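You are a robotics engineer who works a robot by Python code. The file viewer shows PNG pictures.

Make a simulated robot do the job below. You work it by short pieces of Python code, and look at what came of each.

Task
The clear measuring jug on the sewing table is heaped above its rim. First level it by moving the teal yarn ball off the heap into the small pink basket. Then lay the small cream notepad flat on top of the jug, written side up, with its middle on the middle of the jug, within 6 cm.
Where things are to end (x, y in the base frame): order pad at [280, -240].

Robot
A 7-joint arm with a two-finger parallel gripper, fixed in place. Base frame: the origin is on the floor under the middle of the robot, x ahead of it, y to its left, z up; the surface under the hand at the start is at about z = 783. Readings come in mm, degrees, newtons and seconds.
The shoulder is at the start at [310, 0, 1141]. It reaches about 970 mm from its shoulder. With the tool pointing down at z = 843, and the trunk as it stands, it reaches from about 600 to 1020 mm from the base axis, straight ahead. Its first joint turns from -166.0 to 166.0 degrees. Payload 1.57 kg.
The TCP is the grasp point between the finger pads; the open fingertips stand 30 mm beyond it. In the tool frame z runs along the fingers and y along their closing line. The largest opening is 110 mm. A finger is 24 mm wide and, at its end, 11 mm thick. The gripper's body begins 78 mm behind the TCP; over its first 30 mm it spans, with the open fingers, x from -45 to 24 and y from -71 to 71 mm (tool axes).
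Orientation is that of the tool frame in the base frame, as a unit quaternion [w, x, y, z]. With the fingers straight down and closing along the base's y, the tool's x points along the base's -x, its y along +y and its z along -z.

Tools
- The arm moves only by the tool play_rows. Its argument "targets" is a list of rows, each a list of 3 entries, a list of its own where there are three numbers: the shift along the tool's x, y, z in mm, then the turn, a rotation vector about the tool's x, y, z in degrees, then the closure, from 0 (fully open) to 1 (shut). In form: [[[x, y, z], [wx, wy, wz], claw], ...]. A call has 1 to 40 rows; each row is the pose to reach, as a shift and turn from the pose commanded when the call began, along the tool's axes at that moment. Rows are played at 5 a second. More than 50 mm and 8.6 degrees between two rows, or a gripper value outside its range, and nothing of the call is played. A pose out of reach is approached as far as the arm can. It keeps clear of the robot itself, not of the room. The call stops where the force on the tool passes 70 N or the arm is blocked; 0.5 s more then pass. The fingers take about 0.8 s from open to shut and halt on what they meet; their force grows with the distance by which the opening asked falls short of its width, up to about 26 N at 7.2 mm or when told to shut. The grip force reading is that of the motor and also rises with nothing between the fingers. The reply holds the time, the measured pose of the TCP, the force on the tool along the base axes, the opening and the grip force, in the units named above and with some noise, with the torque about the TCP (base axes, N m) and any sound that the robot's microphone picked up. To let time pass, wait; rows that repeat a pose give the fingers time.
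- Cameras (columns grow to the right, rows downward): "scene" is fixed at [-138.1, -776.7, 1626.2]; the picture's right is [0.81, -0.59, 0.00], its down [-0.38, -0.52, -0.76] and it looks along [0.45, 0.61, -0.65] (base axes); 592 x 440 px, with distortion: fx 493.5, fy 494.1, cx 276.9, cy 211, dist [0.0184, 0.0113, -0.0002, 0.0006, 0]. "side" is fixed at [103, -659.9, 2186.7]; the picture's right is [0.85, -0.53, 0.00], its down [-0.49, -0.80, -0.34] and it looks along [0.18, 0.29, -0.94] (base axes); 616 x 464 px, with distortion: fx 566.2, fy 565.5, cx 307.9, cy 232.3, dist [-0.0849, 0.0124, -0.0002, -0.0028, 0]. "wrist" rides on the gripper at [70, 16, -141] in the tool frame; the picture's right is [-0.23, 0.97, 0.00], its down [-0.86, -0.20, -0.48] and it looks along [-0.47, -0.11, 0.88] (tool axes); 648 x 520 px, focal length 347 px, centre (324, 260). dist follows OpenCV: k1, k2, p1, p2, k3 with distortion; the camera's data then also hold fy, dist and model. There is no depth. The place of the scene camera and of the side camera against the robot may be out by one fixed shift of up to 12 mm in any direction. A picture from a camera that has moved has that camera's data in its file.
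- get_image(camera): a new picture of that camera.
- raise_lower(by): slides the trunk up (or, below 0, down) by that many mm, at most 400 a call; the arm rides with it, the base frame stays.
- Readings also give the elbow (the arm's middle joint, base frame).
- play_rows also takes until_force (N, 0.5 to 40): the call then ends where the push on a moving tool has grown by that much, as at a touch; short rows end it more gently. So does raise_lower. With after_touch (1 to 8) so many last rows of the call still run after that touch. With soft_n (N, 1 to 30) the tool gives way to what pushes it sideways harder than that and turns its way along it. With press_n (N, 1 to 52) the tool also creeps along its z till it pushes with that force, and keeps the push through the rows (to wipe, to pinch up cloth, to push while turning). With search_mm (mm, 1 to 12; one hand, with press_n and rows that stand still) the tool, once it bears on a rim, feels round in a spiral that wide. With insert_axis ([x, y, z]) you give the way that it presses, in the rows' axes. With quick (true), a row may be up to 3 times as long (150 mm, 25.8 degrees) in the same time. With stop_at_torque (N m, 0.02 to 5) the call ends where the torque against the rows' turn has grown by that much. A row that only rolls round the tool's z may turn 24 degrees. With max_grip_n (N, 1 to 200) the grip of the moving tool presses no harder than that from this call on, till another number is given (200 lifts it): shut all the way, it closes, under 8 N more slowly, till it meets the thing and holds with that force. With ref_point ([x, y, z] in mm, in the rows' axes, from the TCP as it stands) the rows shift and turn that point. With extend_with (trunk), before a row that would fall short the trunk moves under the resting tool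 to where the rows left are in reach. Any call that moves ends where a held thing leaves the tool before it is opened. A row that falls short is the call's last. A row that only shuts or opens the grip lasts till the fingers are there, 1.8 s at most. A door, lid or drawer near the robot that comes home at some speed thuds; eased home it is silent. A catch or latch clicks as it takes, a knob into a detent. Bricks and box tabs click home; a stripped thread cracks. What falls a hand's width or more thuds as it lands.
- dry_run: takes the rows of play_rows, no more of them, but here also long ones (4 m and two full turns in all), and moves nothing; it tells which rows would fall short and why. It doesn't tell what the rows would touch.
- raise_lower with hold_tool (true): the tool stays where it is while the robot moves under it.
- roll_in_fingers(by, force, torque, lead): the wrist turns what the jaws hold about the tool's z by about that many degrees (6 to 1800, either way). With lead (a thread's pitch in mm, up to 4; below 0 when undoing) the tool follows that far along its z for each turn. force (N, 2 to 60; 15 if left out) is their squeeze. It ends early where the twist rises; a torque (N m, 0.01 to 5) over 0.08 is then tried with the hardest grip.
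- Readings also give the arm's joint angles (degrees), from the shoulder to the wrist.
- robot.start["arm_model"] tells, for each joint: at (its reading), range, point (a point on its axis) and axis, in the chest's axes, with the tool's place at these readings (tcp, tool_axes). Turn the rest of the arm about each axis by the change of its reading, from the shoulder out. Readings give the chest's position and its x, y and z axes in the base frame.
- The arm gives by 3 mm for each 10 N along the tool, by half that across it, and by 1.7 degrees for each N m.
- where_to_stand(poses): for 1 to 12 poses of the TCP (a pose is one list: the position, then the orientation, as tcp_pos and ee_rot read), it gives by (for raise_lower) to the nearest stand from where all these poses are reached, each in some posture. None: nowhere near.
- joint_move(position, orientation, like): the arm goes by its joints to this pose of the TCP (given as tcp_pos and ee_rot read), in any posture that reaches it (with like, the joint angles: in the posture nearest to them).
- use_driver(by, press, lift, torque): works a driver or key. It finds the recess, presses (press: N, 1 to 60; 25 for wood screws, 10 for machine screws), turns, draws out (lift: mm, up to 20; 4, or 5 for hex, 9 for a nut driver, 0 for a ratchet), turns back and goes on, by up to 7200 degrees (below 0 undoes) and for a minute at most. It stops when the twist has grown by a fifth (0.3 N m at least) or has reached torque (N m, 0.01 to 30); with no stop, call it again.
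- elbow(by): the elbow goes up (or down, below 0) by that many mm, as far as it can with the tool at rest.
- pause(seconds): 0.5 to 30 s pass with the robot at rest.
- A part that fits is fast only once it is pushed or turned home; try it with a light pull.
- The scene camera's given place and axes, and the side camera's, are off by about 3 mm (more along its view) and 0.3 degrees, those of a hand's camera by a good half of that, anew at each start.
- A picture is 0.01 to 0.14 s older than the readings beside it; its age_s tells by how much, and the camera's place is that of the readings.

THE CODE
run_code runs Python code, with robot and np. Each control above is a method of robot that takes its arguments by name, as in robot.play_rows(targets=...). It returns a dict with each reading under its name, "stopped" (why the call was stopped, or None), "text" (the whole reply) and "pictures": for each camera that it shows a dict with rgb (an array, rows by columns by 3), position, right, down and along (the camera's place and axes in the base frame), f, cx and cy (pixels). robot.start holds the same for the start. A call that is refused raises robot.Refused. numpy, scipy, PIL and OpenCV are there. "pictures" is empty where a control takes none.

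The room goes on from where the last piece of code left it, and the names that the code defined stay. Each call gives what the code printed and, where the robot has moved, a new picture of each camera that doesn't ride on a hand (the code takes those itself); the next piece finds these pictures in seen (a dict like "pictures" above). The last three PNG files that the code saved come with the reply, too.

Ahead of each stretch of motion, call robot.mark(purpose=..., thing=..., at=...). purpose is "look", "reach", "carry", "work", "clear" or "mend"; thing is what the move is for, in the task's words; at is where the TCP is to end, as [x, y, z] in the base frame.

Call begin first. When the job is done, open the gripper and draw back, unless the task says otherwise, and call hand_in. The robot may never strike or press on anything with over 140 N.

Request:
begin()

```text
The code runs in /workdir/runs/start0.
time_s: 0.0
tcp_pos: [261.7, -428.5, 1230.0]
ee_rot: [0.0, 0.0, 1.0, 0.0]
force: [1.0, 0.0, -0.5]
moment: [0.04, -0.01, -0.02]
width: 110.2
gripper_force: 0.0
joint angles: [44.3, 118.3, 63.8, 95.0, 57.3, 110.2, 28.0]
elbow: [521.7, -250.4, 1337.6]
trunk travel left (down, up): [-316.0, 294.0]
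chest position: [311.0, -0.6, 1140.1]
chest axes: [[1.0, 0.0, -0.0004], [0.0, 1.0, 0.0007], [0.0004, -0.0007, 1.0]]
at 0 s; pictures: scene, side
```

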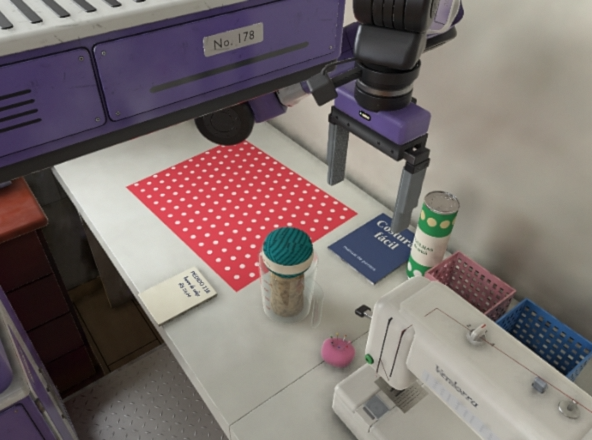

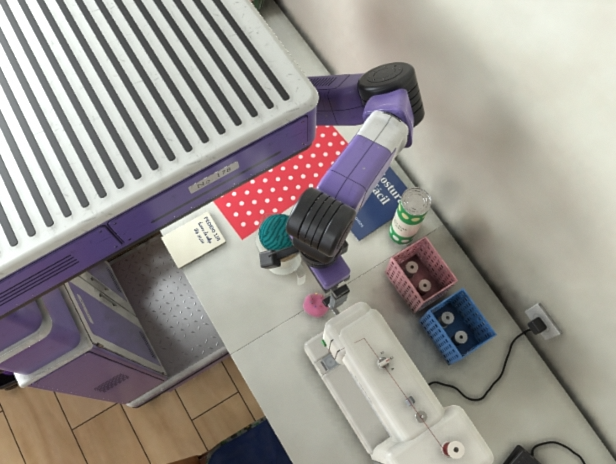

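```python
import cv2, json
from PIL import Image
print(robot.start.keys())
print(robot.start['arm_model'])
P={}
for c in ['scene','side','wrist']:
    r=robot.get_image(camera=c)
    P[c]=r['pictures'][c]
    print(c,{k:v for k,v in P[c].items() if k!='rgb'})
    Image.fromarray(P[c]['rgb']).save(f'{c}0.png')
def crop(p,box,s,name):
    im=Image.fromarray(p['rgb']).crop(box)
    im=im.resize((im.width*s,im.height*s),Image.BICUBIC); im.save(name)
crop(P['scene'],(120,200,380,380),4,'a.png')
crop(P['side'],(140,170,500,370),3,'b.png')
crop(P['wrist'],(0,0,648,520),2,'c.png')
```

```text
dict_keys(['stopped', 'text', 'time_s', 'tcp_pos', 'ee_rot', 'force', 'moment', 'width', 'gripper_force', 'joint angles', 'elbow', 'trunk travel left (down, up)', 'chest position', 'chest axes', 'pictures', 'arm_model'])
{'at': [44.31, 118.34, 63.79, 94.99, 57.31, 110.23, 27.99], 'range': [[-164.0, 164.0], [-84.0, 124.0], [-147.0, 147.0], [2.0, 147.0], [-164.0, 164.0], [-115.0, 115.0], [-172.0, 172.0]], 'point': [[-0.5, 0.8, 100.9], [-0.4, 0.8, 0.9], [71.7, -69.6, 55.3], [210.3, -252.5, 197.1], [141.9, -325.1, 253.8], [-48.8, -426.3, 333.4], [-48.8, -426.4, 263.4]], 'axis': [[0.0004, -0.0007, -1.0], [-0.6985, -0.7156, 0.0002], [0.6297, -0.6145, 0.4753], [-0.0035, -0.6141, -0.7892], [-0.8287, -0.4399, 0.3459], [0.4691, -0.8831, 0.0007], [0.0003, -0.0007, -1.0]], 'slides': [False, False, False, False, False, False, False], 'tcp': [-48.8, -426.5, 90.4], 'tool_axes': [[-1.0, 0.0002, -0.0003], [0.0002, 1.0, -0.0007], [0.0003, -0.0007, -1.0]]}
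scene {'position': array([-138.1, -776.7, 1626.2]), 'right': array([ 0.8066, -0.5911,  0.    ]), 'down': array([-0.3841, -0.5241, -0.7601]), 'along': array([ 0.4493,  0.6131, -0.6498]), 'f': 493.5, 'cx': 276.9, 'cy': 211.0, 'fy': 494.1, 'dist': array([ 0.0184,  0.0113, -0.0002,  0.0006,  0.    ]), 'model': 'radial', 'age_s': 0.054}
side {'position': array([ 103. , -659.9, 2186.7]), 'right': array([ 0.85  , -0.5268,  0.    ]), 'down': array([-0.4948, -0.7985, -0.3428]), 'along': array([ 0.1806,  0.2914, -0.9394]), 'f': 566.2, 'cx': 307.9, 'cy': 232.3, 'fy': 565.5, 'dist': array([-0.0849,  0.0124, -0.0002, -0.0028,  0.    ]), 'model': 'radial', 'age_s': 0.055}
wrist {'position': array([ 193.4, -413.2, 1370.8]), 'right': array([2.280e-01, 9.737e-01, 6.000e-04]), 'down': array([ 0.8553, -0.2005,  0.4778]), 'along': array([ 0.4654, -0.1083, -0.8785]), 'f': 347.3, 'cx': 324.0, 'cy': 260.0, 'age_s': 0.019}
at 0 s; pictures: a.png, b.png, c.png
```

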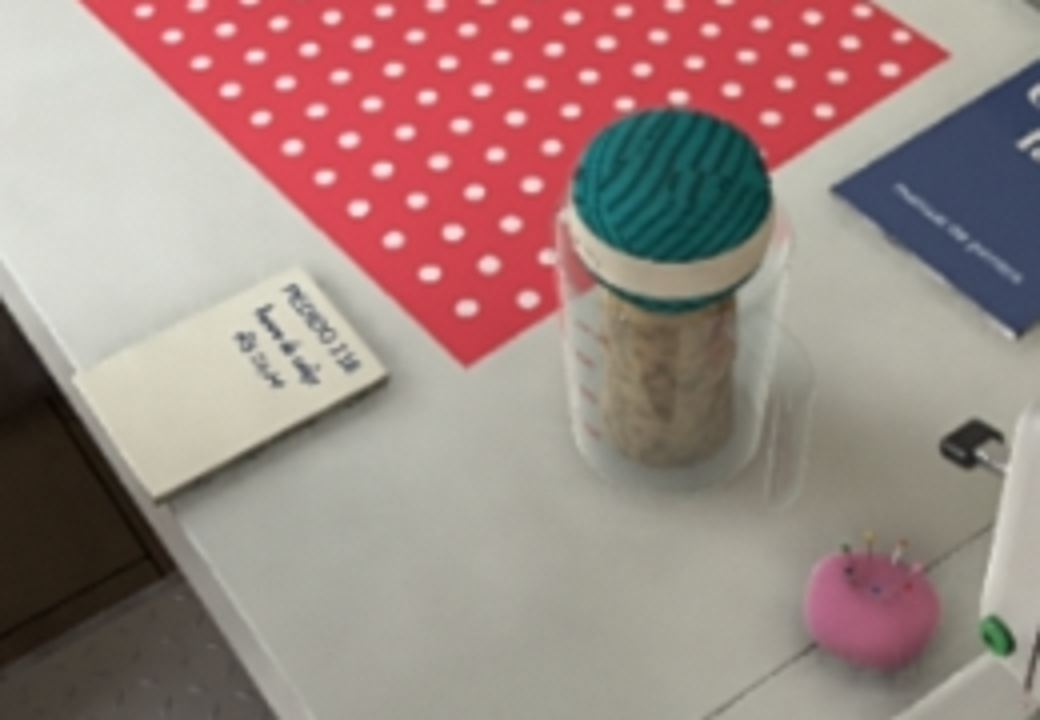

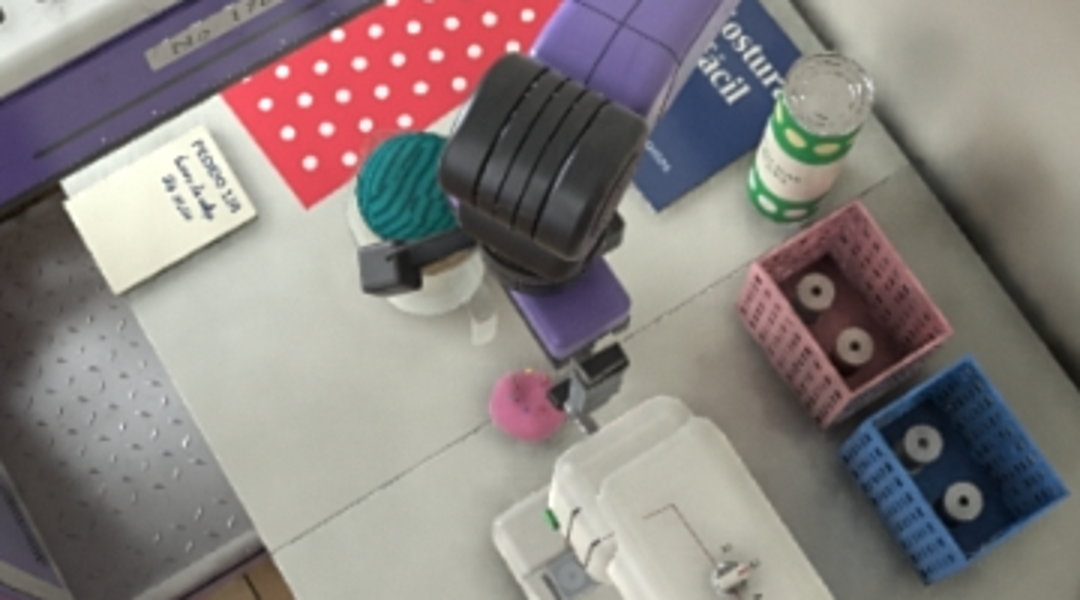

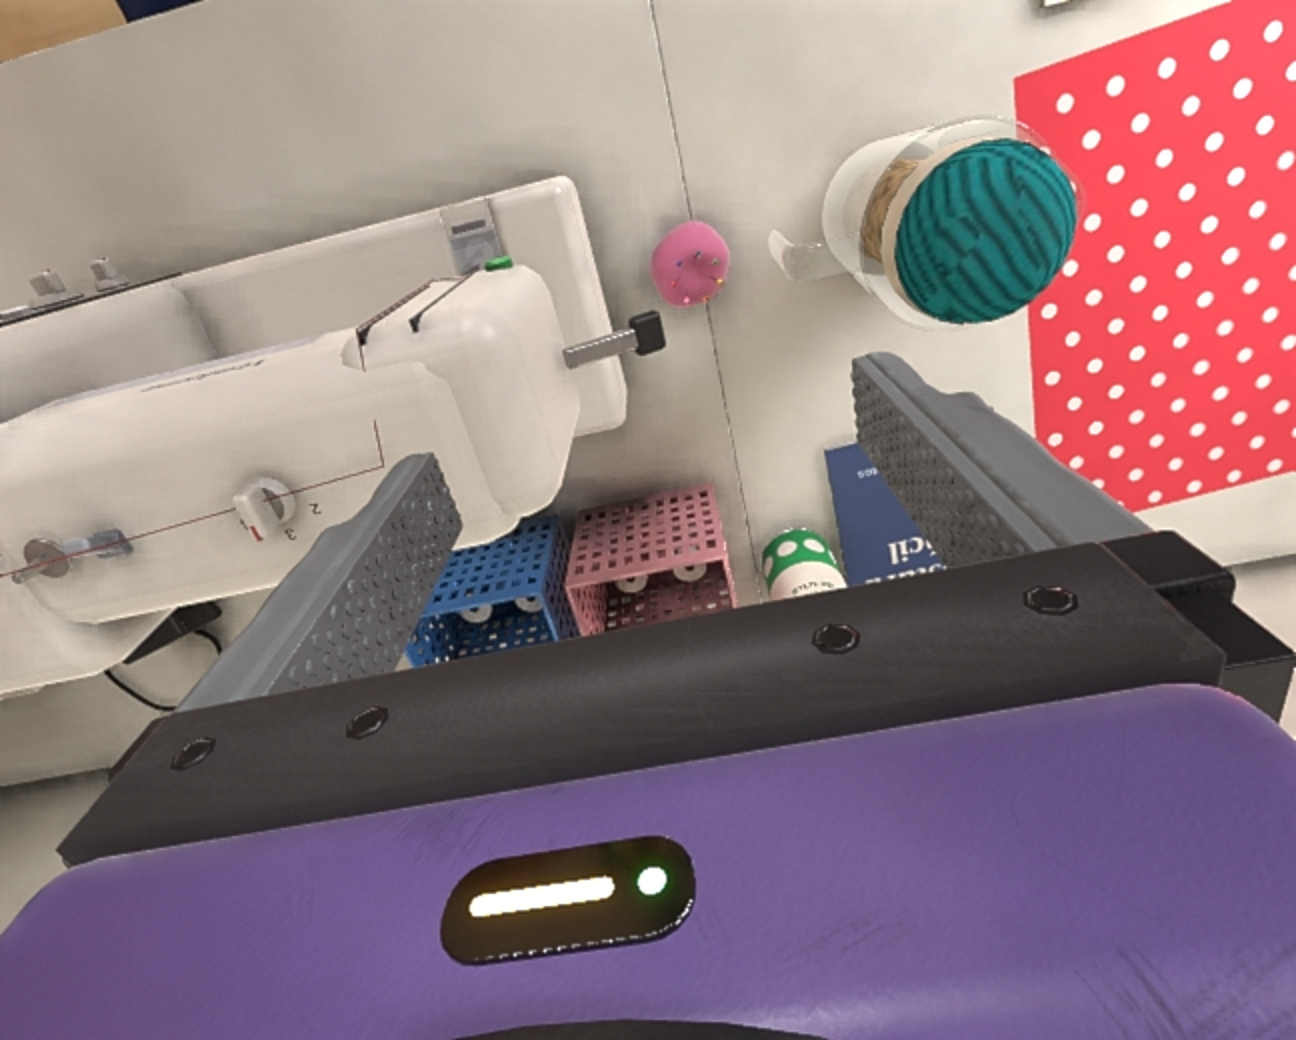

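```python
def K(p): return np.array([[p['f'],0,p['cx']],[0,p.get('fy',p['f']),p['cy']],[0,0,1.]])
def D(p): return np.array(p.get('dist',np.zeros(5)),float)
def Rm(p): return np.array([p['right'],p['down'],p['along']],float)
def ray(p,uv):
    n=cv2.undistortPoints(np.array([[uv]],float),K(p),D(p))[0,0]
    d=Rm(p).T@np.array([n[0],n[1],1]); return np.array(p['position'],float),d/np.linalg.norm(d)
def onz(p,uv,z):
    o,d=ray(p,uv); return o+d*(z-o[2])/d[2]
def proj(p,X):
    X=np.atleast_2d(np.array(X,float)); Xc=(X-p['position'])@Rm(p).T
    return cv2.projectPoints(Xc,np.zeros(3),np.zeros(3),K(p),D(p))[0][:,0]
def tri(*obs):
    A=np.zeros((3,3));b=np.zeros(3);rs=[ray(p,uv) for p,uv in obs]
    for o,d in rs:
        M=np.eye(3)-np.outer(d,d);A+=M;b+=M@o
    X=np.linalg.solve(A,b)
    return X.round(1),[round(float(np.linalg.norm(np.cross(X-o,d))),1) for o,d in rs]
np.set_printoptions(suppress=True,precision=2)
S,T,W=P['scene'],P['side'],P['wrist']
a=lambda x,y:(120+(x+.5)/4-.5,200+(y+.5)/4-.5)
b=lambda x,y:(140+(x+.5)/3-.5,170+(y+.5)/3-.5)
c=lambda x,y:((x+.5)/2-.5,(y+.5)/2-.5)
print('cloth corner',tri((S,a(467,368)),(T,b(306,209))),tri((S,a(467,368)),(T,b(306,209)),(W,c(1014,78))),onz(W,c(1014,78),783),onz(S,a(467,368),783),onz(T,b(306,209),783))
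print('book corner',onz(W,c(824,451),787),onz(S,a(1018,335),787),onz(T,b(657,211),787))
print('ball',tri((S,a(672,208)),(T,b(410,187)),(W,c(980,230))))
print('pin',tri((S,a(872,605)),(T,b(527,405)),(W,c(690,263))))
for s,t in [((300,266),(203,124)),((388,373),(257,215)),((156,497),(116,293)),((75,378),(63,203))]:
    print('pad',tri((S,a(*s)),(T,b(*t))),onz(S,a(*s),792),onz(T,b(*t),792))
crop(S,(130,255,230,335),10,'a.png')
crop(T,(150,200,240,280),10,'b.png')
crop(S,(400,180,592,380),5,'c.png')
```

```text
cloth corner (array([ 213.8, -147. ,  778.9]), [1.5, 1.5]) (array([ 213.7, -147.1,  779. ]), [1.5, 1.5, 0.1]) [ 213.53 -148.87  783.  ] [ 211.08 -148.86  783.  ] [ 214.55 -149.54  783.  ]
book corner [ 469.13 -313.74  787.  ] [ 470.38 -313.38  787.  ] [ 473.92 -314.14  787.  ]
ball (array([ 281.6, -235. ,  936.4]), [2.7, 2.8, 1.2])
pin (array([ 283. , -401.1,  797.5]), [0.6, 2.0, 2.0])
pad (array([174.3, -31. , 786. ]), [1.8, 1.8]) [170.84 -34.94 792.  ] [175.41 -34.84 792.  ]
pad (array([ 173.3, -132.6,  789.2]), [2.2, 2.2]) [ 170.77 -133.09  792.  ] [ 174.82 -135.17  792.  ]
pad (array([  35.5, -130.1,  786.3]), [1.9, 1.9]) [  32.84 -133.15  792.  ] [  37.35 -133.45  792.  ]
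pad (array([ 34.1, -33.3, 788.3]), [1.4, 1.4]) [ 32.18 -35.56 792.  ] [ 35.45 -35.81 792.  ]
at 0 s; pictures: a.png, b.png, c.png
```

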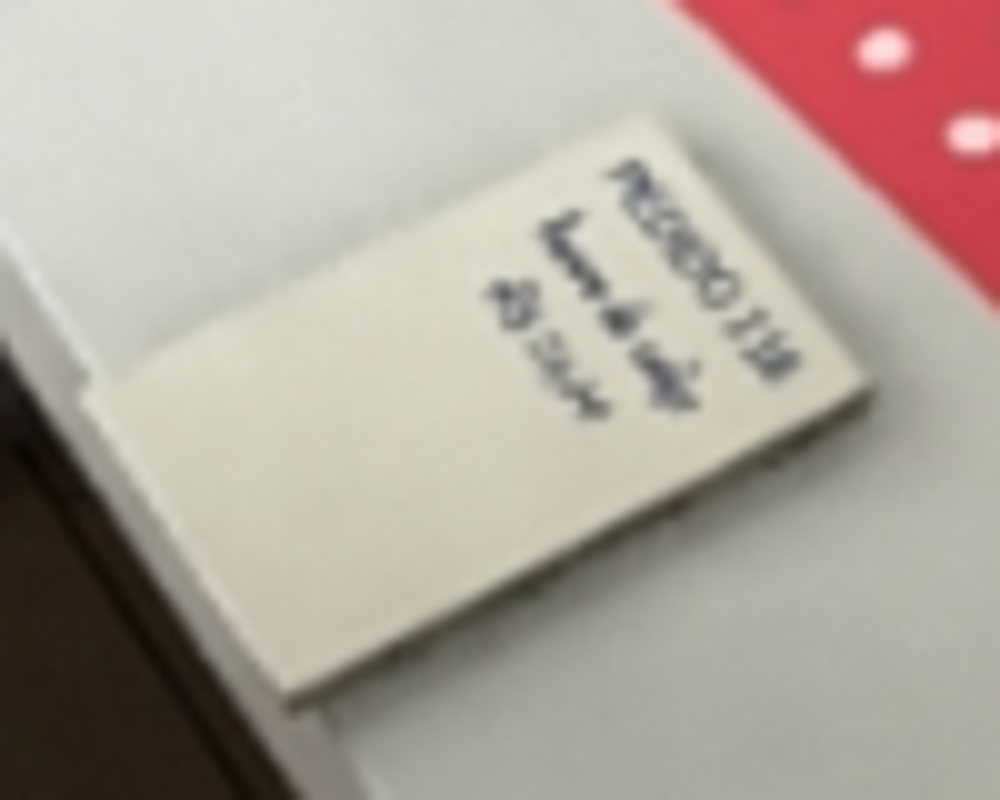

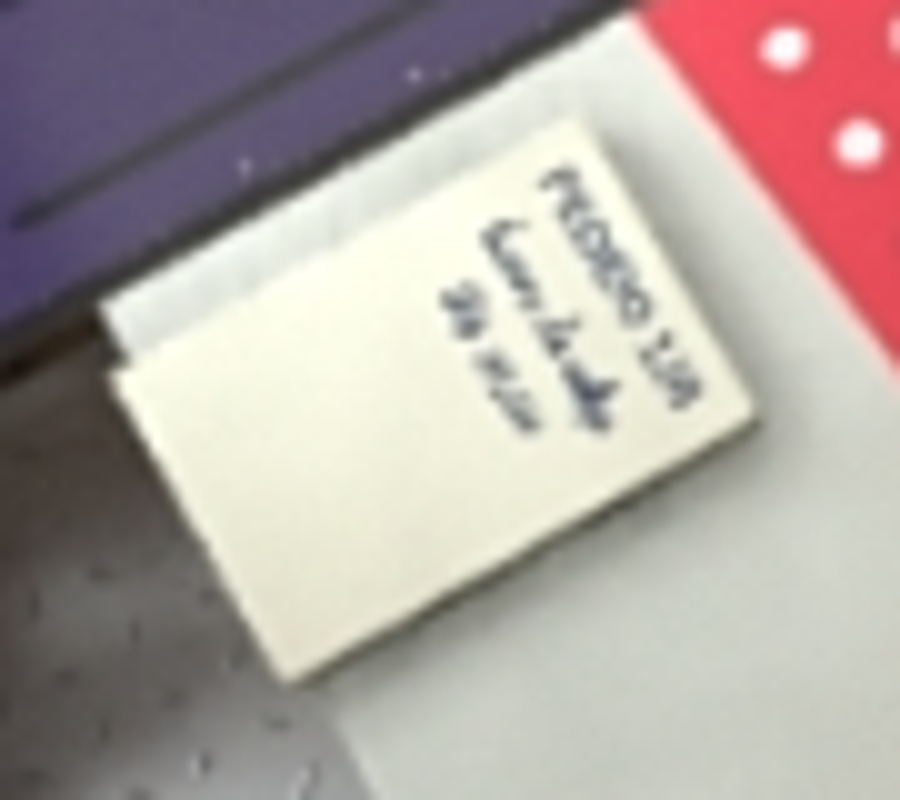

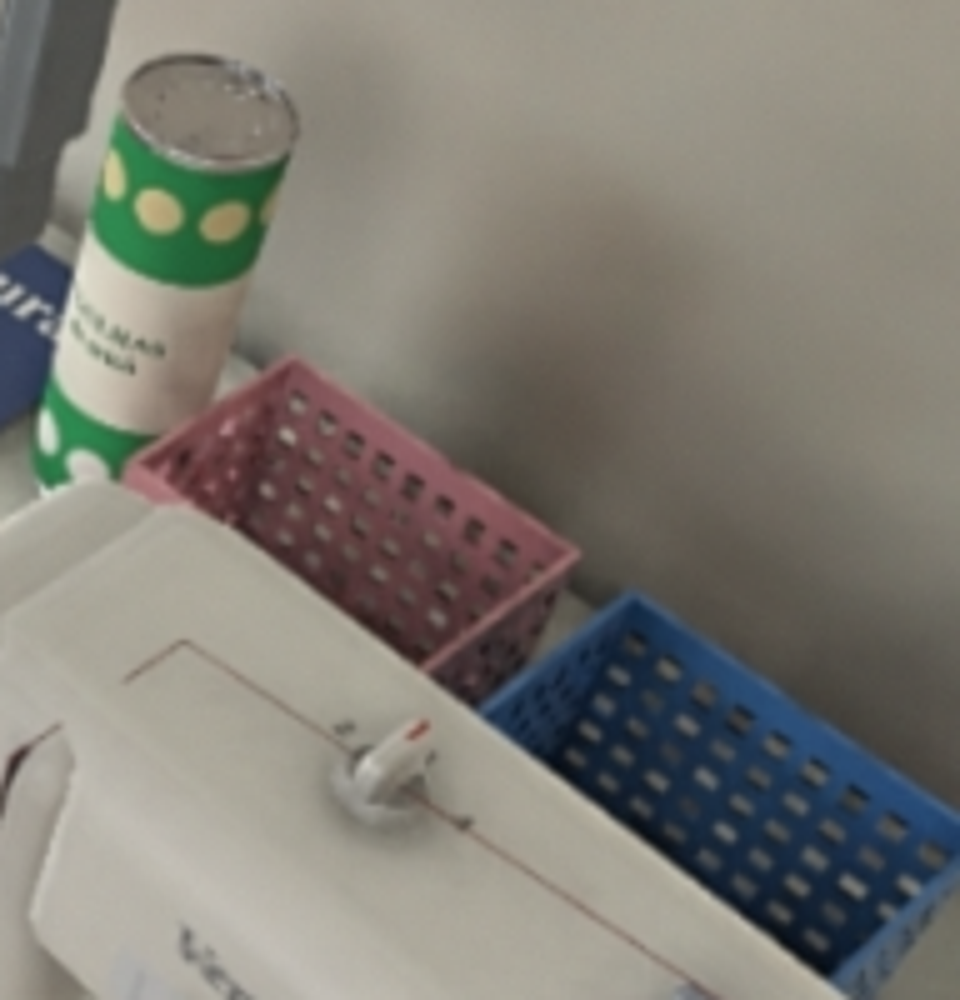

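```python
e=lambda x,y:(400+(x+.5)/5-.5,180+(y+.5)/5-.5)
print('basket far left',tri((S,e(290,357)),(T,b(859,199))))
print('basket far right',tri((S,e(580,553)),(T,b(953,333))))
print('basket near left',tri((S,e(128,462)),(T,b(752,265)),(W,c(727,553))))
print('basket near right',tri((T,b(846,399)),(W,c(565,587))))
print('can top',tri((S,e(210,112)),(T,b(828,93))))
for uv in [(815,291),(854,346)]: print(onz(T,b(*uv),815))
print('spool',tri((T,b(815,291)),(W,c(688,568))),tri((T,b(854,346)),(W,c(631,580))))
print('robot box corner', tri((S,(339,58)),(T,(314,143))))
crop(S,(245,215,335,335),8,'a.png')
crop(W,(370,40,560,180),6,'b.png')
crop(T,(370,220,480,330),9,'c.png')
```

```text
basket far left (array([ 586.1, -418.6,  904.6]), [2.4, 2.4])
basket far right (array([ 582.1, -550.3,  911.1]), [1.4, 1.4])
basket near left (array([ 480.8, -419.4,  909.3]), [1.4, 2.4, 2.2])
basket near right (array([ 481.5, -549.2,  908.6]), [0.5, 0.5])
can top (array([ 583.8, -353.6,  993. ]), [1.0, 1.0])
[ 540.69 -451.41  815.  ]
[ 540.86 -508.05  815.  ]
spool (array([ 533.9, -455. ,  835.1]), [0.6, 0.6]) (array([ 535.4, -509.8,  832.8]), [0.3, 0.3])
robot box corner (array([ 365.9, -252. , 1314.2]), [2.2, 2.2])
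at 0 s; pictures: a.png, b.png, c.png
```

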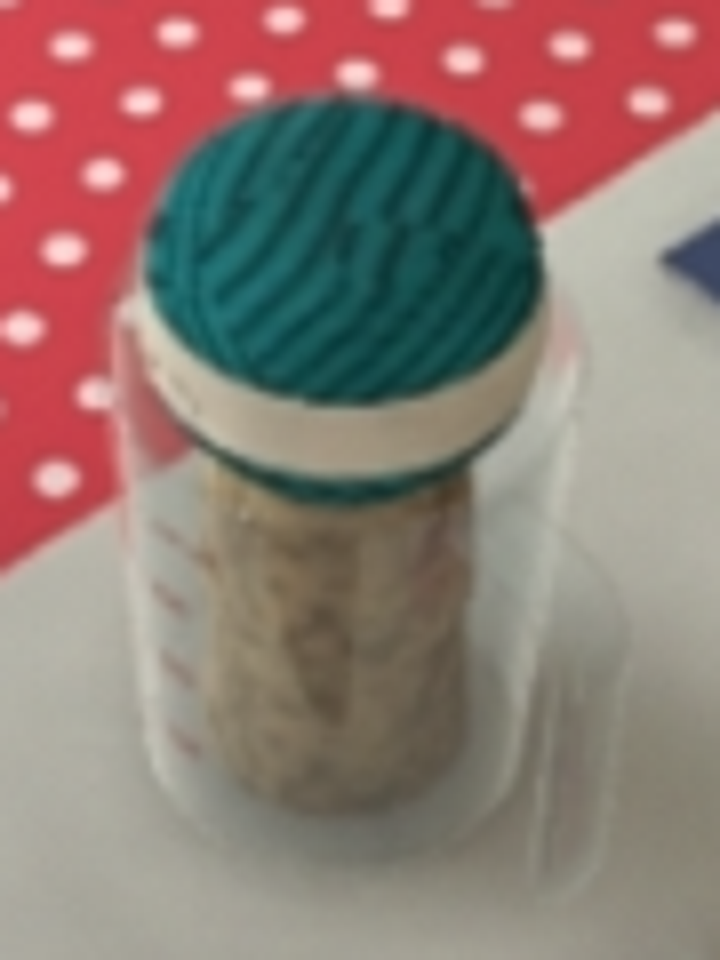

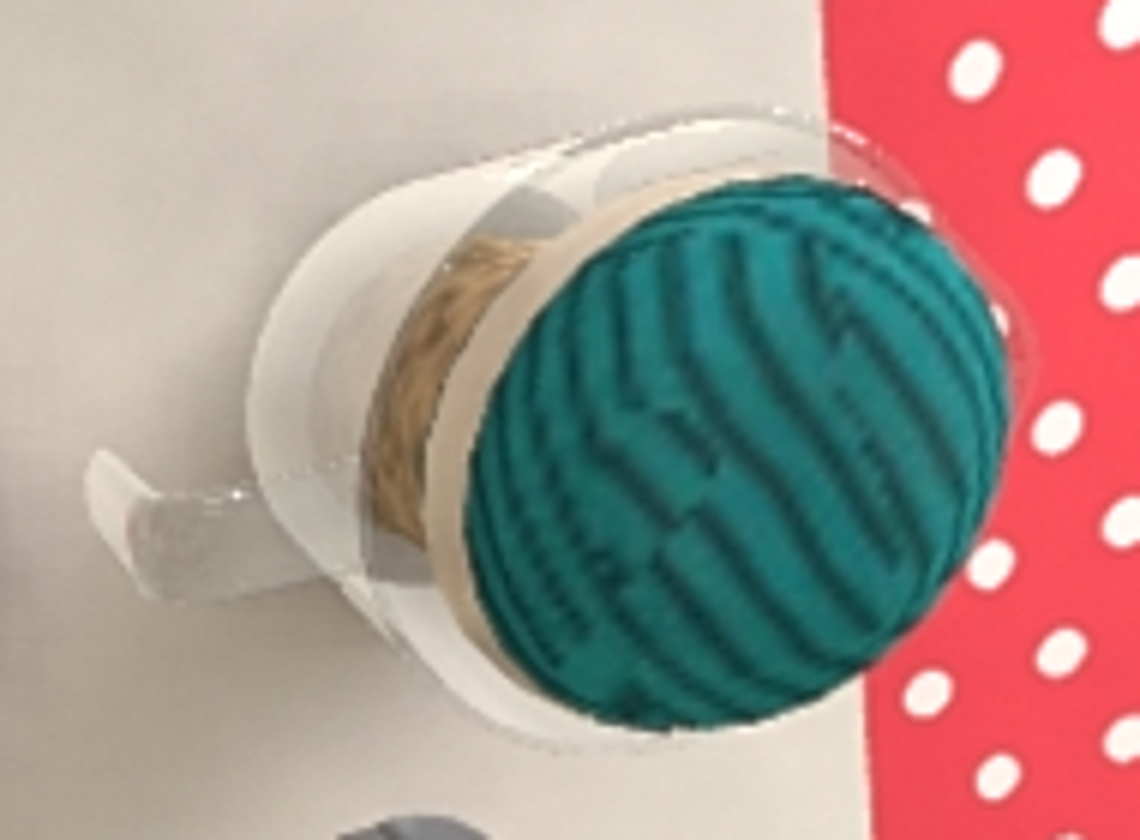

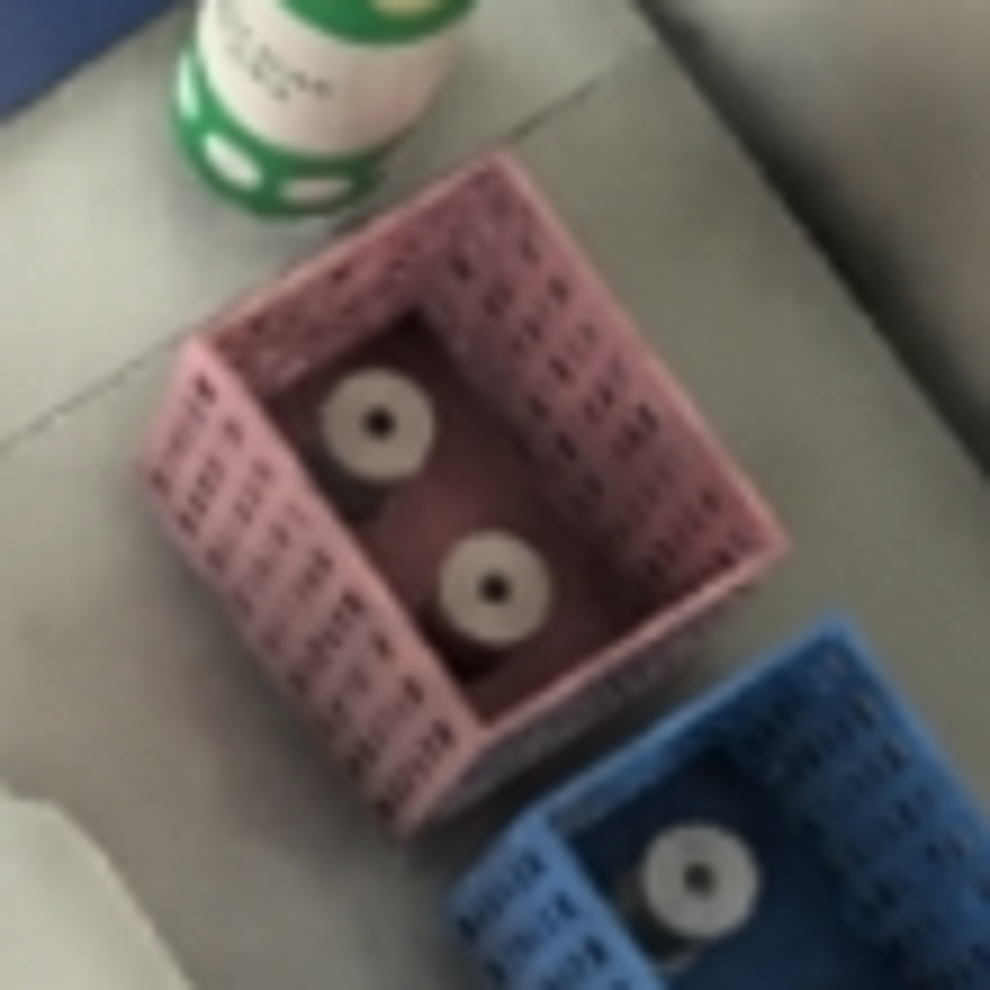

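```python
from scipy.optimize import least_squares
def avg(cam,n=8):
    ps=[robot.get_image(camera=cam)['pictures'][cam] for _ in range(n)]
    p=dict(ps[0]); p['rgb']=np.mean([q['rgb'].astype(float) for q in ps],0).round().astype(np.uint8)
    for k in ['position','right','down','along']: p[k]=np.mean([q[k] for q in ps],0)
    return p
def mk(x0,y0,s): return lambda x,y:(x0+(x+.5)/s-.5,y0+(y+.5)/s-.5)
def teal(p):
    hsv=cv2.cvtColor(p['rgb'],cv2.COLOR_RGB2HSV)
    m=((hsv[...,0]>80)&(hsv[...,0]<97)&(hsv[...,1]>90)).astype(np.uint8)
    m=cv2.morphologyEx(m,cv2.MORPH_CLOSE,np.ones((3,3)))
    cs,_=cv2.findContours(m,cv2.RETR_EXTERNAL,cv2.CHAIN_APPROX_NONE)
    return max(cs,key=cv2.contourArea)[:,0].astype(float)
a=mk(245,215,8); w=mk(370,40,6); t=mk(370,220,9)
sp=[a(*q) for q in [(350,96),(270,107),(200,150),(160,205),(143,265),(430,110),(490,152),(530,210),(545,265),(350,507),(280,497),(420,492),(220,466)]]
wp=[w(*q) for q in [(800,175),(880,195),(950,250),(1000,340),(1010,420),(990,520),(940,595),(870,662),(780,712),(680,730),(600,720)]]
tp=[b(*q) for q in [(356,190),(362,163),(385,140),(415,131),(440,137),(362,215),(378,234)]]
def res(v):
    out=[]
    for p,pts in [(S,sp),(W,wp),(T,tp)]:
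        for uv in pts:
            o,d=ray(p,uv); out.append(np.linalg.norm(np.cross(v[:3]-o,d))-v[3])
    return out
r=least_squares(res,[281,-235,936,48]);print(r.x,np.round(r.fun,1))
# rim
wr=[w(*q) for q in [(360,470),(375,380),(420,290),(480,215),(560,155),(660,115),(760,105),(850,132),(910,190),(365,560),(400,645),(460,715),(560,752)]]
for z in [900,910,920,930]:
    X=np.array([onz(W,q,z)[:2] for q in wr])
    rr=least_squares(lambda v:np.linalg.norm(X-v[:2],axis=1)-v[2],[280,-240,55]);print(z,rr.x,np.abs(rr.fun).max())
for q in [(500,150),(793,545),(478,735),(190,342)]: print('outer',onz(T,t(*q),909))
for q in [(497,167),(775,542),(485,720),(207,348)]: print('inner',onz(T,t(*q),909))
print('bottom',onz(T,t(135,462),783),onz(T,t(400,838),783),onz(T,t(418,312),786))
S2=avg('scene')
im=S2['rgb'][215:335,245:335].astype(float)
im=np.clip((im-100)*3,0,255).astype(np.uint8)
Image.fromarray(im).resize((720,960),Image.BICUBIC).save('a.png')
crop(W,(260,225,400,335),8,'b.png')
```

```text
[ 282.88 -238.85  937.48   49.27] [ 0.2  1.1  1.8  1.9  1.4  1.   0.8  0.4 -0.2  1.3  1.6  0.8  1.9  0.6
  0.9  0.5  0.5  0.7  1.1 -0.  -0.4 -0.3 -0.4 -0.2 -2.  -1.1 -1.9 -1.7
 -2.6 -3.  -4.6]
900 [ 285.2  -233.4    62.83] 0.5952634648845319
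910 [ 283.25 -237.22   61.49] 0.5826198079216596
920 [ 281.3  -241.03   60.16] 0.5699761778492771
930 [ 279.35 -244.85   58.82] 0.5573324905593608
outer [ 583.35 -420.88  909.  ]
outer [ 584.84 -550.78  909.  ]
outer [ 484.95 -547.96  909.  ]
outer [ 481.86 -421.19  909.  ]
inner [ 579.83 -424.38  909.  ]
inner [ 581.28 -547.6   909.  ]
inner [ 488.79 -545.71  909.  ]
inner [ 484.73 -424.93  909.  ]
bottom [ 485.23 -419.05  783.  ] [ 486.75 -549.32  783.  ] [ 579.94 -425.8   786.  ]
at 0 s; pictures: a.png, b.png
```

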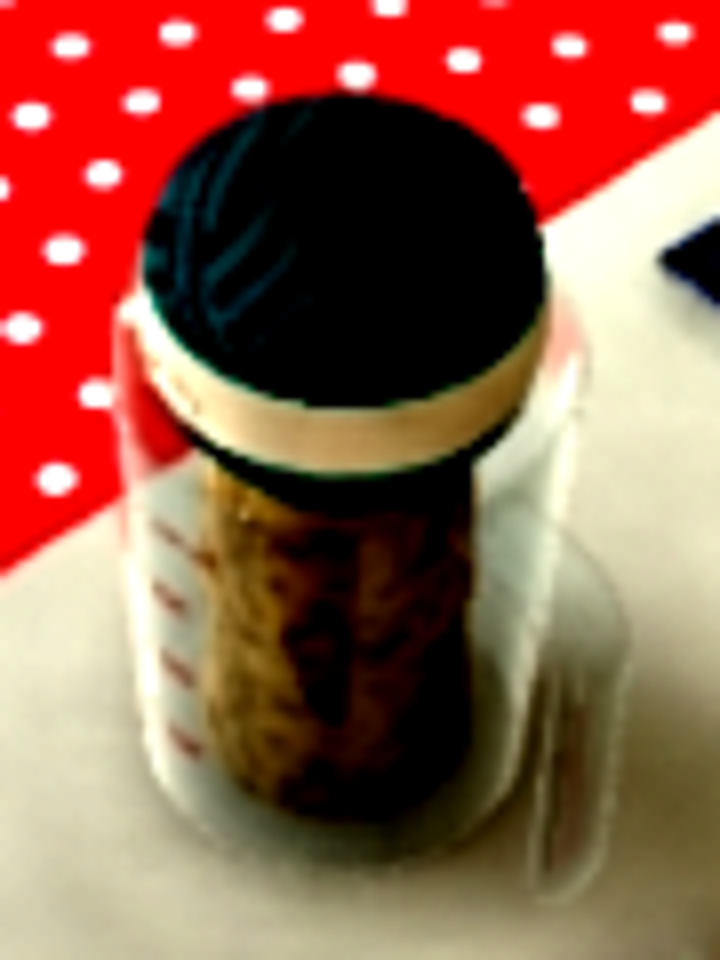

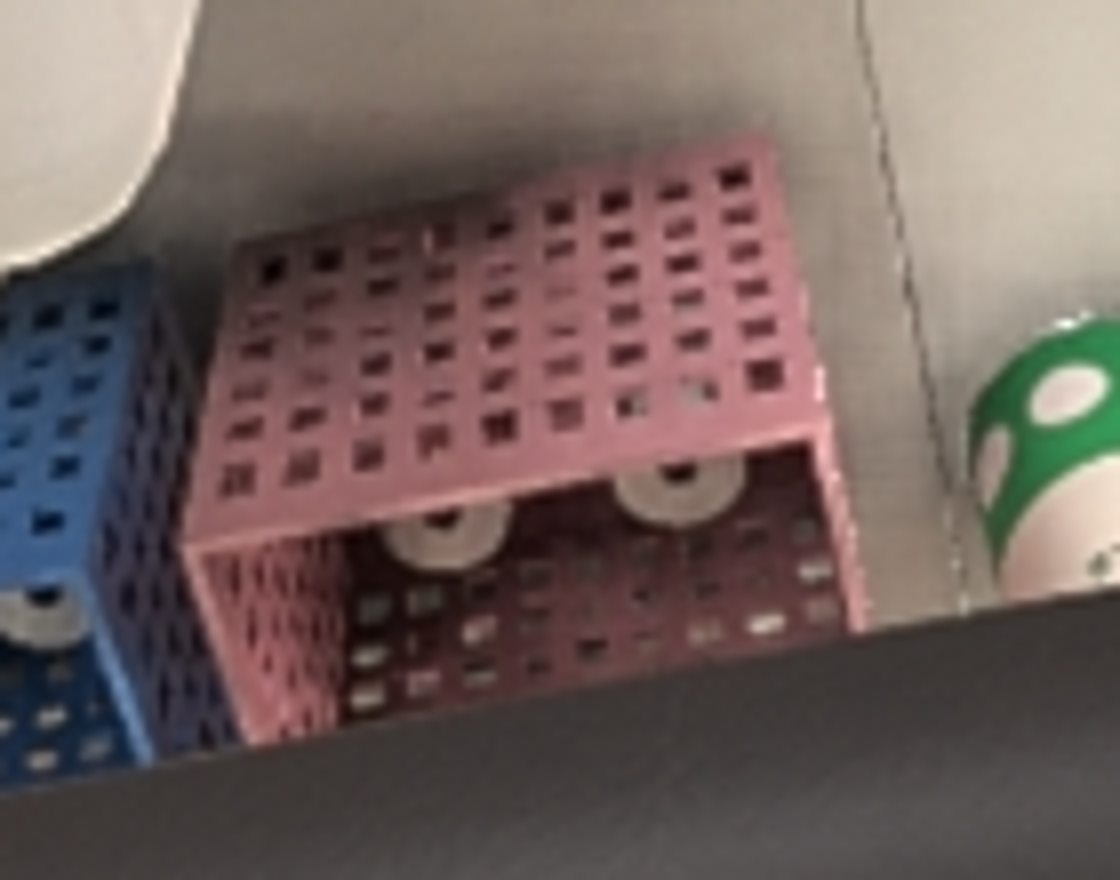

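```python
from scipy.spatial.transform import Rotation as Rot
S=avg('scene',10);T=avg('side',10);W=avg('wrist',10)
print({k:v for k,v in W.items() if k!='rgb'})
def dots(p):
    im=p['rgb'].astype(float)
    red=((im[...,0]-im[...,1])>70)&(im[...,0]>150)
    n,lab,st,ce=cv2.connectedComponentsWithStats((~red).astype(np.uint8),connectivity=4)
    out=[]
    for i in range(1,n):
        if 3<=st[i,4]<150:
            m=cv2.dilate((lab==i).astype(np.uint8),np.ones((3,3)))>0
            g=im[...,1]; wgt=np.clip(g-100,0,None)*m
            if g[m].max()<170: continue
            yy,xx=np.mgrid[:g.shape[0],:g.shape[1]]
            out.append([(wgt*xx).sum()/wgt.sum(),(wgt*yy).sum()/wgt.sum()])
    return np.array(out)
dd={k:dots(p) for k,p in [('S',S),('T',T),('W',W)]}
XX={k:np.array([onz(p,q,783.5) for q in dd[k]]) for k,p in [('S',S),('T',T),('W',W)]}
for k in 'ST':
    ds=[]
    for x in XX['W']:
        d=XX[k]-x; i=np.argmin(np.linalg.norm(d,axis=1))
        if np.linalg.norm(d[i])<10: ds.append(d[i])
    print(k,len(ds),np.mean(ds,0),np.std(ds,0))
print('back edge',onz(T,(440,228),783),onz(T,(590,435),783),onz(S,(270,124),783),onz(W,(640,279),783))
print('front edge',onz(T,(231,354),783),onz(S,(230,425),783))
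print('machine', tri((T,(387,362)),(S,(476,337)),(W,(132,253))), tri((T,(363,338)),(S,(437,308)),(W,(191,232))))
print(onz(T,(362,302),1060),onz(T,(376,310),1060),onz(W,(275,252),1060),onz(W,(240,270),1060))
Image.fromarray(S['rgb']).resize((1184,880),Image.BICUBIC).save('a.png')
Image.fromarray(T['rgb']).resize((1232,928),Image.BICUBIC).save('b.png')
```

```text
{'position': array([ 193.4, -413.2, 1370.8]), 'right': array([0.23, 0.97, 0.  ]), 'down': array([ 0.86, -0.2 ,  0.48]), 'along': array([ 0.47, -0.11, -0.88]), 'f': 347.3, 'cx': 324.0, 'cy': 260.0, 'age_s': 0.019}
S 53 [-1.7   3.72 -0.  ] [1.24 1.19 0.  ]
T 30 [2.62 1.04 0.  ] [1.09 0.75 0.  ]
back edge [ 678.42 -399.51  783.  ] [  677.68 -1025.9    783.  ] [688.02 389.26 783.  ] [689.99 115.85 783.  ]
front edge [  44.48 -396.05  783.  ] [  40.47 -394.71  783.  ]
machine (array([ 301. , -622.3, 1080.8]), [4.5, 3.3, 2.5]) (array([ 291.2, -560.1, 1083.8]), [1.1, 1.5, 1.5])
[ 333.6 -496.7 1060. ] [ 348.57 -525.55 1060.  ] [ 337.88 -497.42 1060.  ] [ 349.68 -538.82 1060.  ]
at 0 s; pictures: a.png, b.png
```

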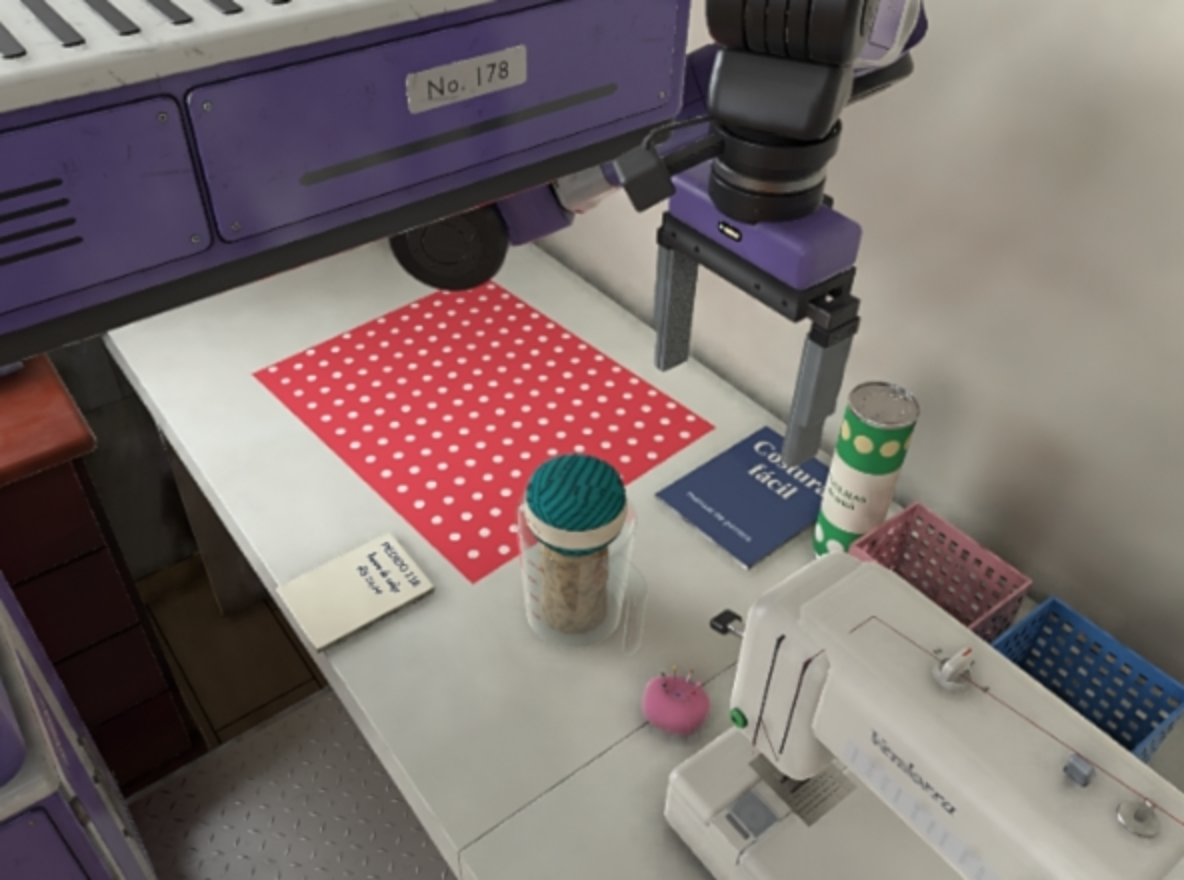

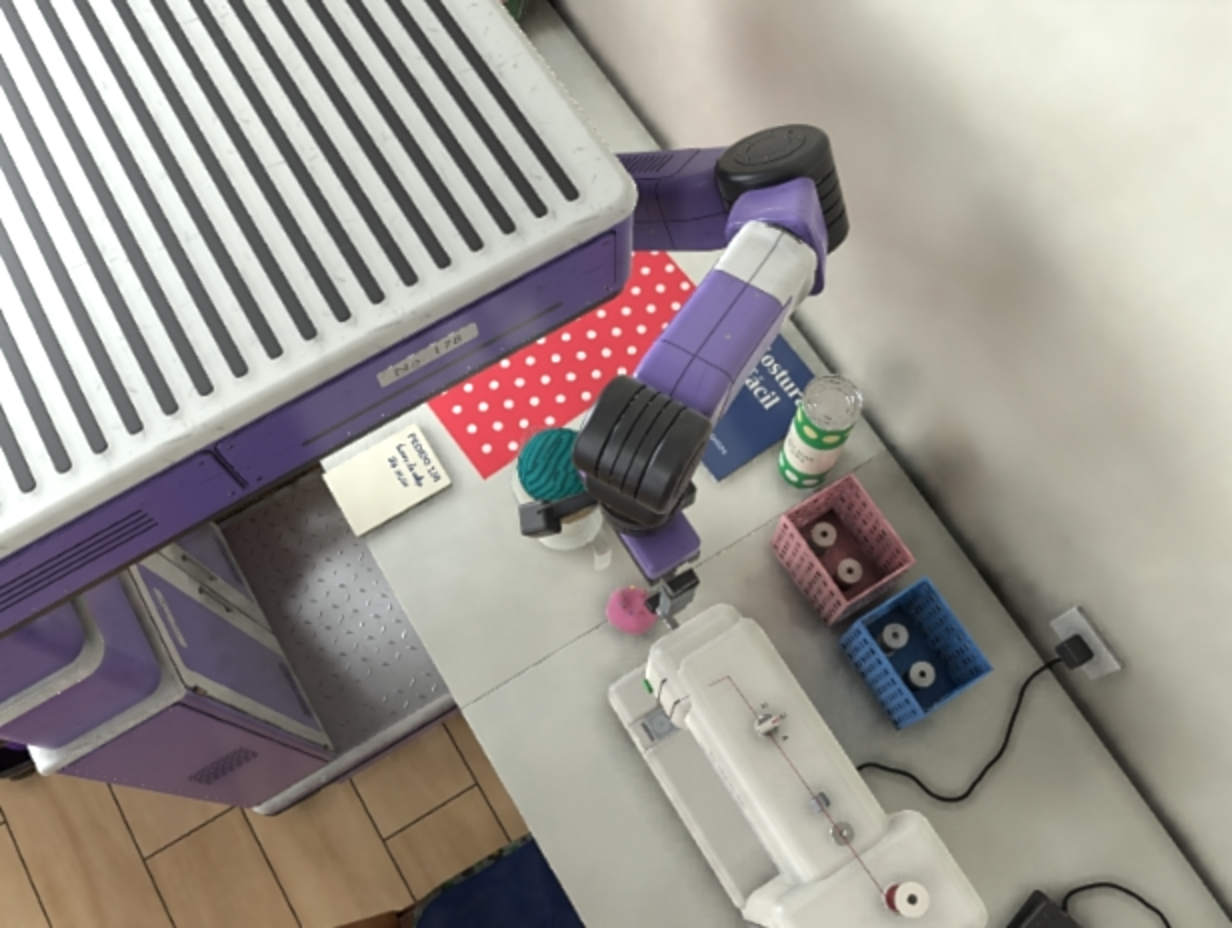

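```python
AM=robot.start['arm_model']
def fk(q,chest=np.array([311,-0.6,1140.1])):
    R=np.eye(3);t=np.zeros(3);pts=[]
    for i in range(7):
        p=np.array(AM['point'][i]);ax=np.array(AM['axis'][i]);ax=ax/np.linalg.norm(ax)
        pts.append(R@p+t+chest)
        Ri=Rot.from_rotvec(ax*np.radians(q[i]-AM['at'][i])).as_matrix()
        t=t+R@(p-Ri@p);R=R@Ri
    return R@np.array(AM['tcp'])+t+chest,R@np.array(AM['tool_axes']).T,np.array(pts)
def ik(p,R,q0,chest=np.array([311,-0.6,1140.1])):
    lo,hi=np.array(AM['range']).T
    def f(q):
        x,Rr,_=fk(q,chest); return np.r_[x-p,300*Rot.from_matrix(Rr@R.T).as_rotvec(),0.02*(q-q0)]
    r=least_squares(f,np.clip(q0,lo+.01,hi-.01),bounds=(lo,hi)); return r.x,np.linalg.norm(r.fun[:6])
def q2R(q): return Rot.from_quat([q[1],q[2],q[3],q[0]]).as_matrix()
def R2q(R):
    q=Rot.from_matrix(R).as_quat(); return [q[3],q[0],q[1],q[2]]
R0=q2R([0,0,1,0])
def yaw(a): return Rot.from_euler('z',a,degrees=True).as_matrix()@R0
cur={'p':np.array(robot.start['tcp_pos'],float),'R':R0.copy(),'c':0.}
def row(p,R,c,base=None):
    base=base or cur
    return [(base['R'].T@(np.array(p)-base['p'])).tolist(),np.degrees(Rot.from_matrix(base['R'].T@R).as_rotvec()).tolist(),float(c)]
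way=[[282,-239,1050],[282,-239,956],[282,-239,1030],[450,-420,1030],[532,-485,1010],[532,-485,945],[532,-485,1020],[400,-330,1020],[104,-82,950],[104,-82,815],[104,-82,980],[281,-240,975],[281,-240,952]]
print(robot.dry_run(targets=[row(p,R0,0) for p in way])['text'])
q=np.array(AM['at']);pp=cur['p']
for p in way:
    for s in np.linspace(0,1,6)[1:]:
        q,er=ik(pp+(np.array(p)-pp)*s,R0,q)
    pp=np.array(p);print(p,q.round(0),round(er,1),fk(q)[2][3].round(0))
print(robot.where_to_stand(poses=[list(p)+[0,0,1,0] for p in way[:12]])['text'])
```

```text
would fall short: row 1, 2, 3, 4, 9, 10, 11, 12, 13 (row 1: the arm would meet the robot's body; short by 109.0 mm and 0.0 degrees; the last pose is in reach with the trunk moved by 200.0 mm; with extend_with the robot looks for a place from which the rows are in reach)
[282, -239, 1050] [ 27. 107.  62. 146.  57.  91.   3.] 0.0 [ 618. -191. 1268.]
[282, -239, 956] [ 37.  77.  69. 147.  76. 112.  -4.] 25.7 [ 591. -252. 1070.]
[282, -239, 1030] [ 40.  83.  54. 147.  62. 115. -12.] 4.7 [ 581. -270. 1116.]
[450, -420, 1030] [ 24.  85.  65. 113.  84. 115.  43.] 0.0 [ 647. -184. 1127.]
[532, -485, 1010] [ 24.  86.  68.  95.  93. 112.  62.] 0.0 [ 644. -189. 1127.]
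[532, -485, 945] [ 23.  80.  73.  97.  98. 108.  63.] 0.0 [ 645. -180. 1088.]
[532, -485, 1020] [ 25.  87.  67.  94.  92. 113.  62.] 0.0 [ 643. -190. 1133.]
[400, -330, 1020] [ 19.  85.  64. 132.  76. 113.  27.] 0.0 [ 659. -158. 1124.]
[104, -82, 950] [ 99.  74.  68. 147.  75. 115. -67.] 41.1 [ 219. -361. 1051.]
[104, -82, 815] [ 87.  59.  98. 147. 110. 112. -53.] 34.2 [ 293. -326.  940.]
[104, -82, 980] [100.  78.  62. 147.  69. 115. -70.] 34.8 [ 210. -365. 1078.]
[281, -240, 975] [ 39.  77.  64. 147.  72. 115.  -7.] 21.0 [ 583. -261. 1071.]
[281, -240, 952] [ 38.  74.  68. 147.  77. 115.  -5.] 25.6 [ 583. -254. 1051.]
by: None
at 0 s; pictures: scene, side
```

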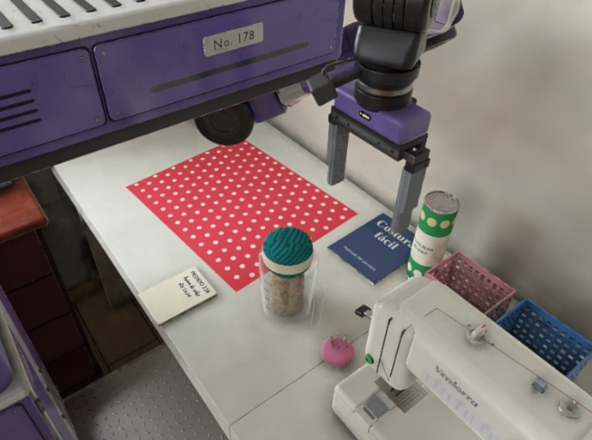

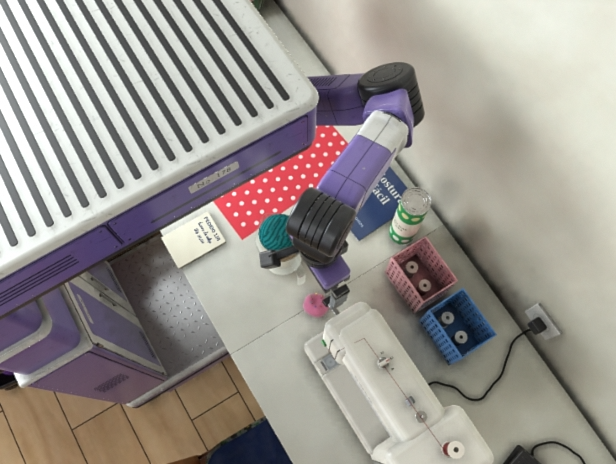

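```python
for p in way+[[282,-239,1010],[282,-239,1000],[282,-260,1030],[282,-280,1040]]:
    print(p,robot.where_to_stand(poses=[list(p)+[0,0,1,0]])['text'])
for dz in [200,290]:
    ch=np.array([311,-0.6,1140.1+dz])
    q=np.array(AM['at']);pp=cur['p']
    for s in np.linspace(0,1,8)[1:]: q,er=ik(pp,R0,q,np.array([311,-0.6,1140.1+dz*s]))
    print(dz,q.round(0),fk(q,ch)[2][3].round(0))
    for p in way:
        for s in np.linspace(0,1,6)[1:]:
            q,er=ik(pp+(np.array(p)-pp)*s,R0,q,ch)
        pp=np.array(p);print(p,q.round(0),round(er,1),fk(q,ch)[2][3].round(0))
```

```text
[282, -239, 1050] by: None
[282, -239, 956] by: None
[282, -239, 1030] by: None
[450, -420, 1030] by: 0.0
[532, -485, 1010] by: 0.0
[532, -485, 945] by: 0.0
[532, -485, 1020] by: 0.0
[400, -330, 1020] by: 0.0
[104, -82, 950] by: None
[104, -82, 815] by: 100.0
[104, -82, 980] by: None
[281, -240, 975] by: None
[281, -240, 952] by: 200.0
[282, -239, 1010] by: None
[282, -239, 1000] by: None
[282, -260, 1030] by: None
[282, -280, 1040] by: 100.0
200 [ 42. 103.  78. 115.  73.  95.  21.] [ 562. -273. 1435.]
[282, -239, 1050] [ 31.  84.  99. 147.  98.  90.   1.] 27.2 [ 615. -228. 1297.]
[282, -239, 956] [ 26.  73. 116. 147. 121.  90.   3.] 0.7 [ 619. -191. 1216.]
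[282, -239, 1030] [ 29.  75. 100. 147. 104.  98.   3.] 23.7 [ 612. -211. 1235.]
[450, -420, 1030] [ 18.  81.  94. 116. 100.  91.  46.] 0.0 [ 657. -150. 1277.]
[532, -485, 1010] [ 20.  80.  94.  96. 100.  87.  63.] 0.0 [ 650. -166. 1275.]
[532, -485, 945] [ 21.  76.  98.  92. 105.  83.  65.] 0.0 [ 641. -167. 1241.]
[532, -485, 1020] [20. 81. 93. 96. 99. 88. 63.] 0.0 [ 651. -166. 1281.]
[400, -330, 1020] [ 13.  78.  98. 134. 104.  92.  32.] 0.0 [ 666. -118. 1259.]
[104, -82, 950] [ 76.  52. 114. 147. 128. 110. -44.] 11.1 [ 348. -292. 1095.]
[104, -82, 815] [ 70.  52. 135. 133. 146.  91. -39.] 0.0 [ 382. -277. 1086.]
[104, -82, 980] [ 82.  58. 107. 147. 119. 109. -50.] 23.3 [ 318. -318. 1128.]
[281, -240, 975] [ 31.  83. 116. 147. 115.  82.  -2.] 7.3 [ 614. -226. 1277.]
[281, -240, 952] [ 31.  81. 120. 147. 120.  82.  -2.] 0.0 [ 614. -220. 1262.]
290 [ 42.  96.  88. 119.  83.  89.  19.] [ 568. -280. 1474.]
[282, -239, 1050] [ 30.  80. 118. 147. 119.  83.  -1.] 2.4 [ 616. -216. 1350.]
[282, -239, 956] [ 30.  73. 131. 137. 133.  78.   1.] 0.0 [ 606. -203. 1296.]
[282, -239, 1030] [ 30.  79. 122. 146. 123.  82.  -1.] 0.0 [ 615. -213. 1338.]
[450, -420, 1030] [ 22.  87. 113. 111. 102.  70.  44.] 0.0 [ 650. -174. 1397.]
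[532, -485, 1010] [ 24.  85. 112.  90.  96.  68.  63.] 0.0 [ 640. -189. 1381.]
[532, -485, 945] [ 26.  79. 115.  84. 100.  64.  65.] 0.0 [ 627. -196. 1341.]
[532, -485, 1020] [ 24.  85. 111.  91.  95.  69.  63.] 0.0 [ 642. -188. 1387.]
[400, -330, 1020] [ 17.  85. 118. 129. 112.  72.  29.] 0.0 [ 662. -145. 1379.]
[104, -82, 950] [ 53.  38. 132. 139. 151. 109. -22.] 0.0 [ 418. -190. 1116.]
[104, -82, 815] [ 52.  39. 143. 119. 158.  86. -20.] 0.0 [ 424. -183. 1114.]
[104, -82, 980] [ 55.  37. 128. 143. 149. 115. -23.] 0.0 [ 408. -189. 1112.]
[281, -240, 975] [ 25.  68. 126. 140. 132.  86.   7.] 0.0 [ 611. -171. 1266.]
[281, -240, 952] [ 24.  66. 129. 137. 134.  84.   8.] 0.0 [ 608. -167. 1256.]
at 0 s; pictures: scene, side
```

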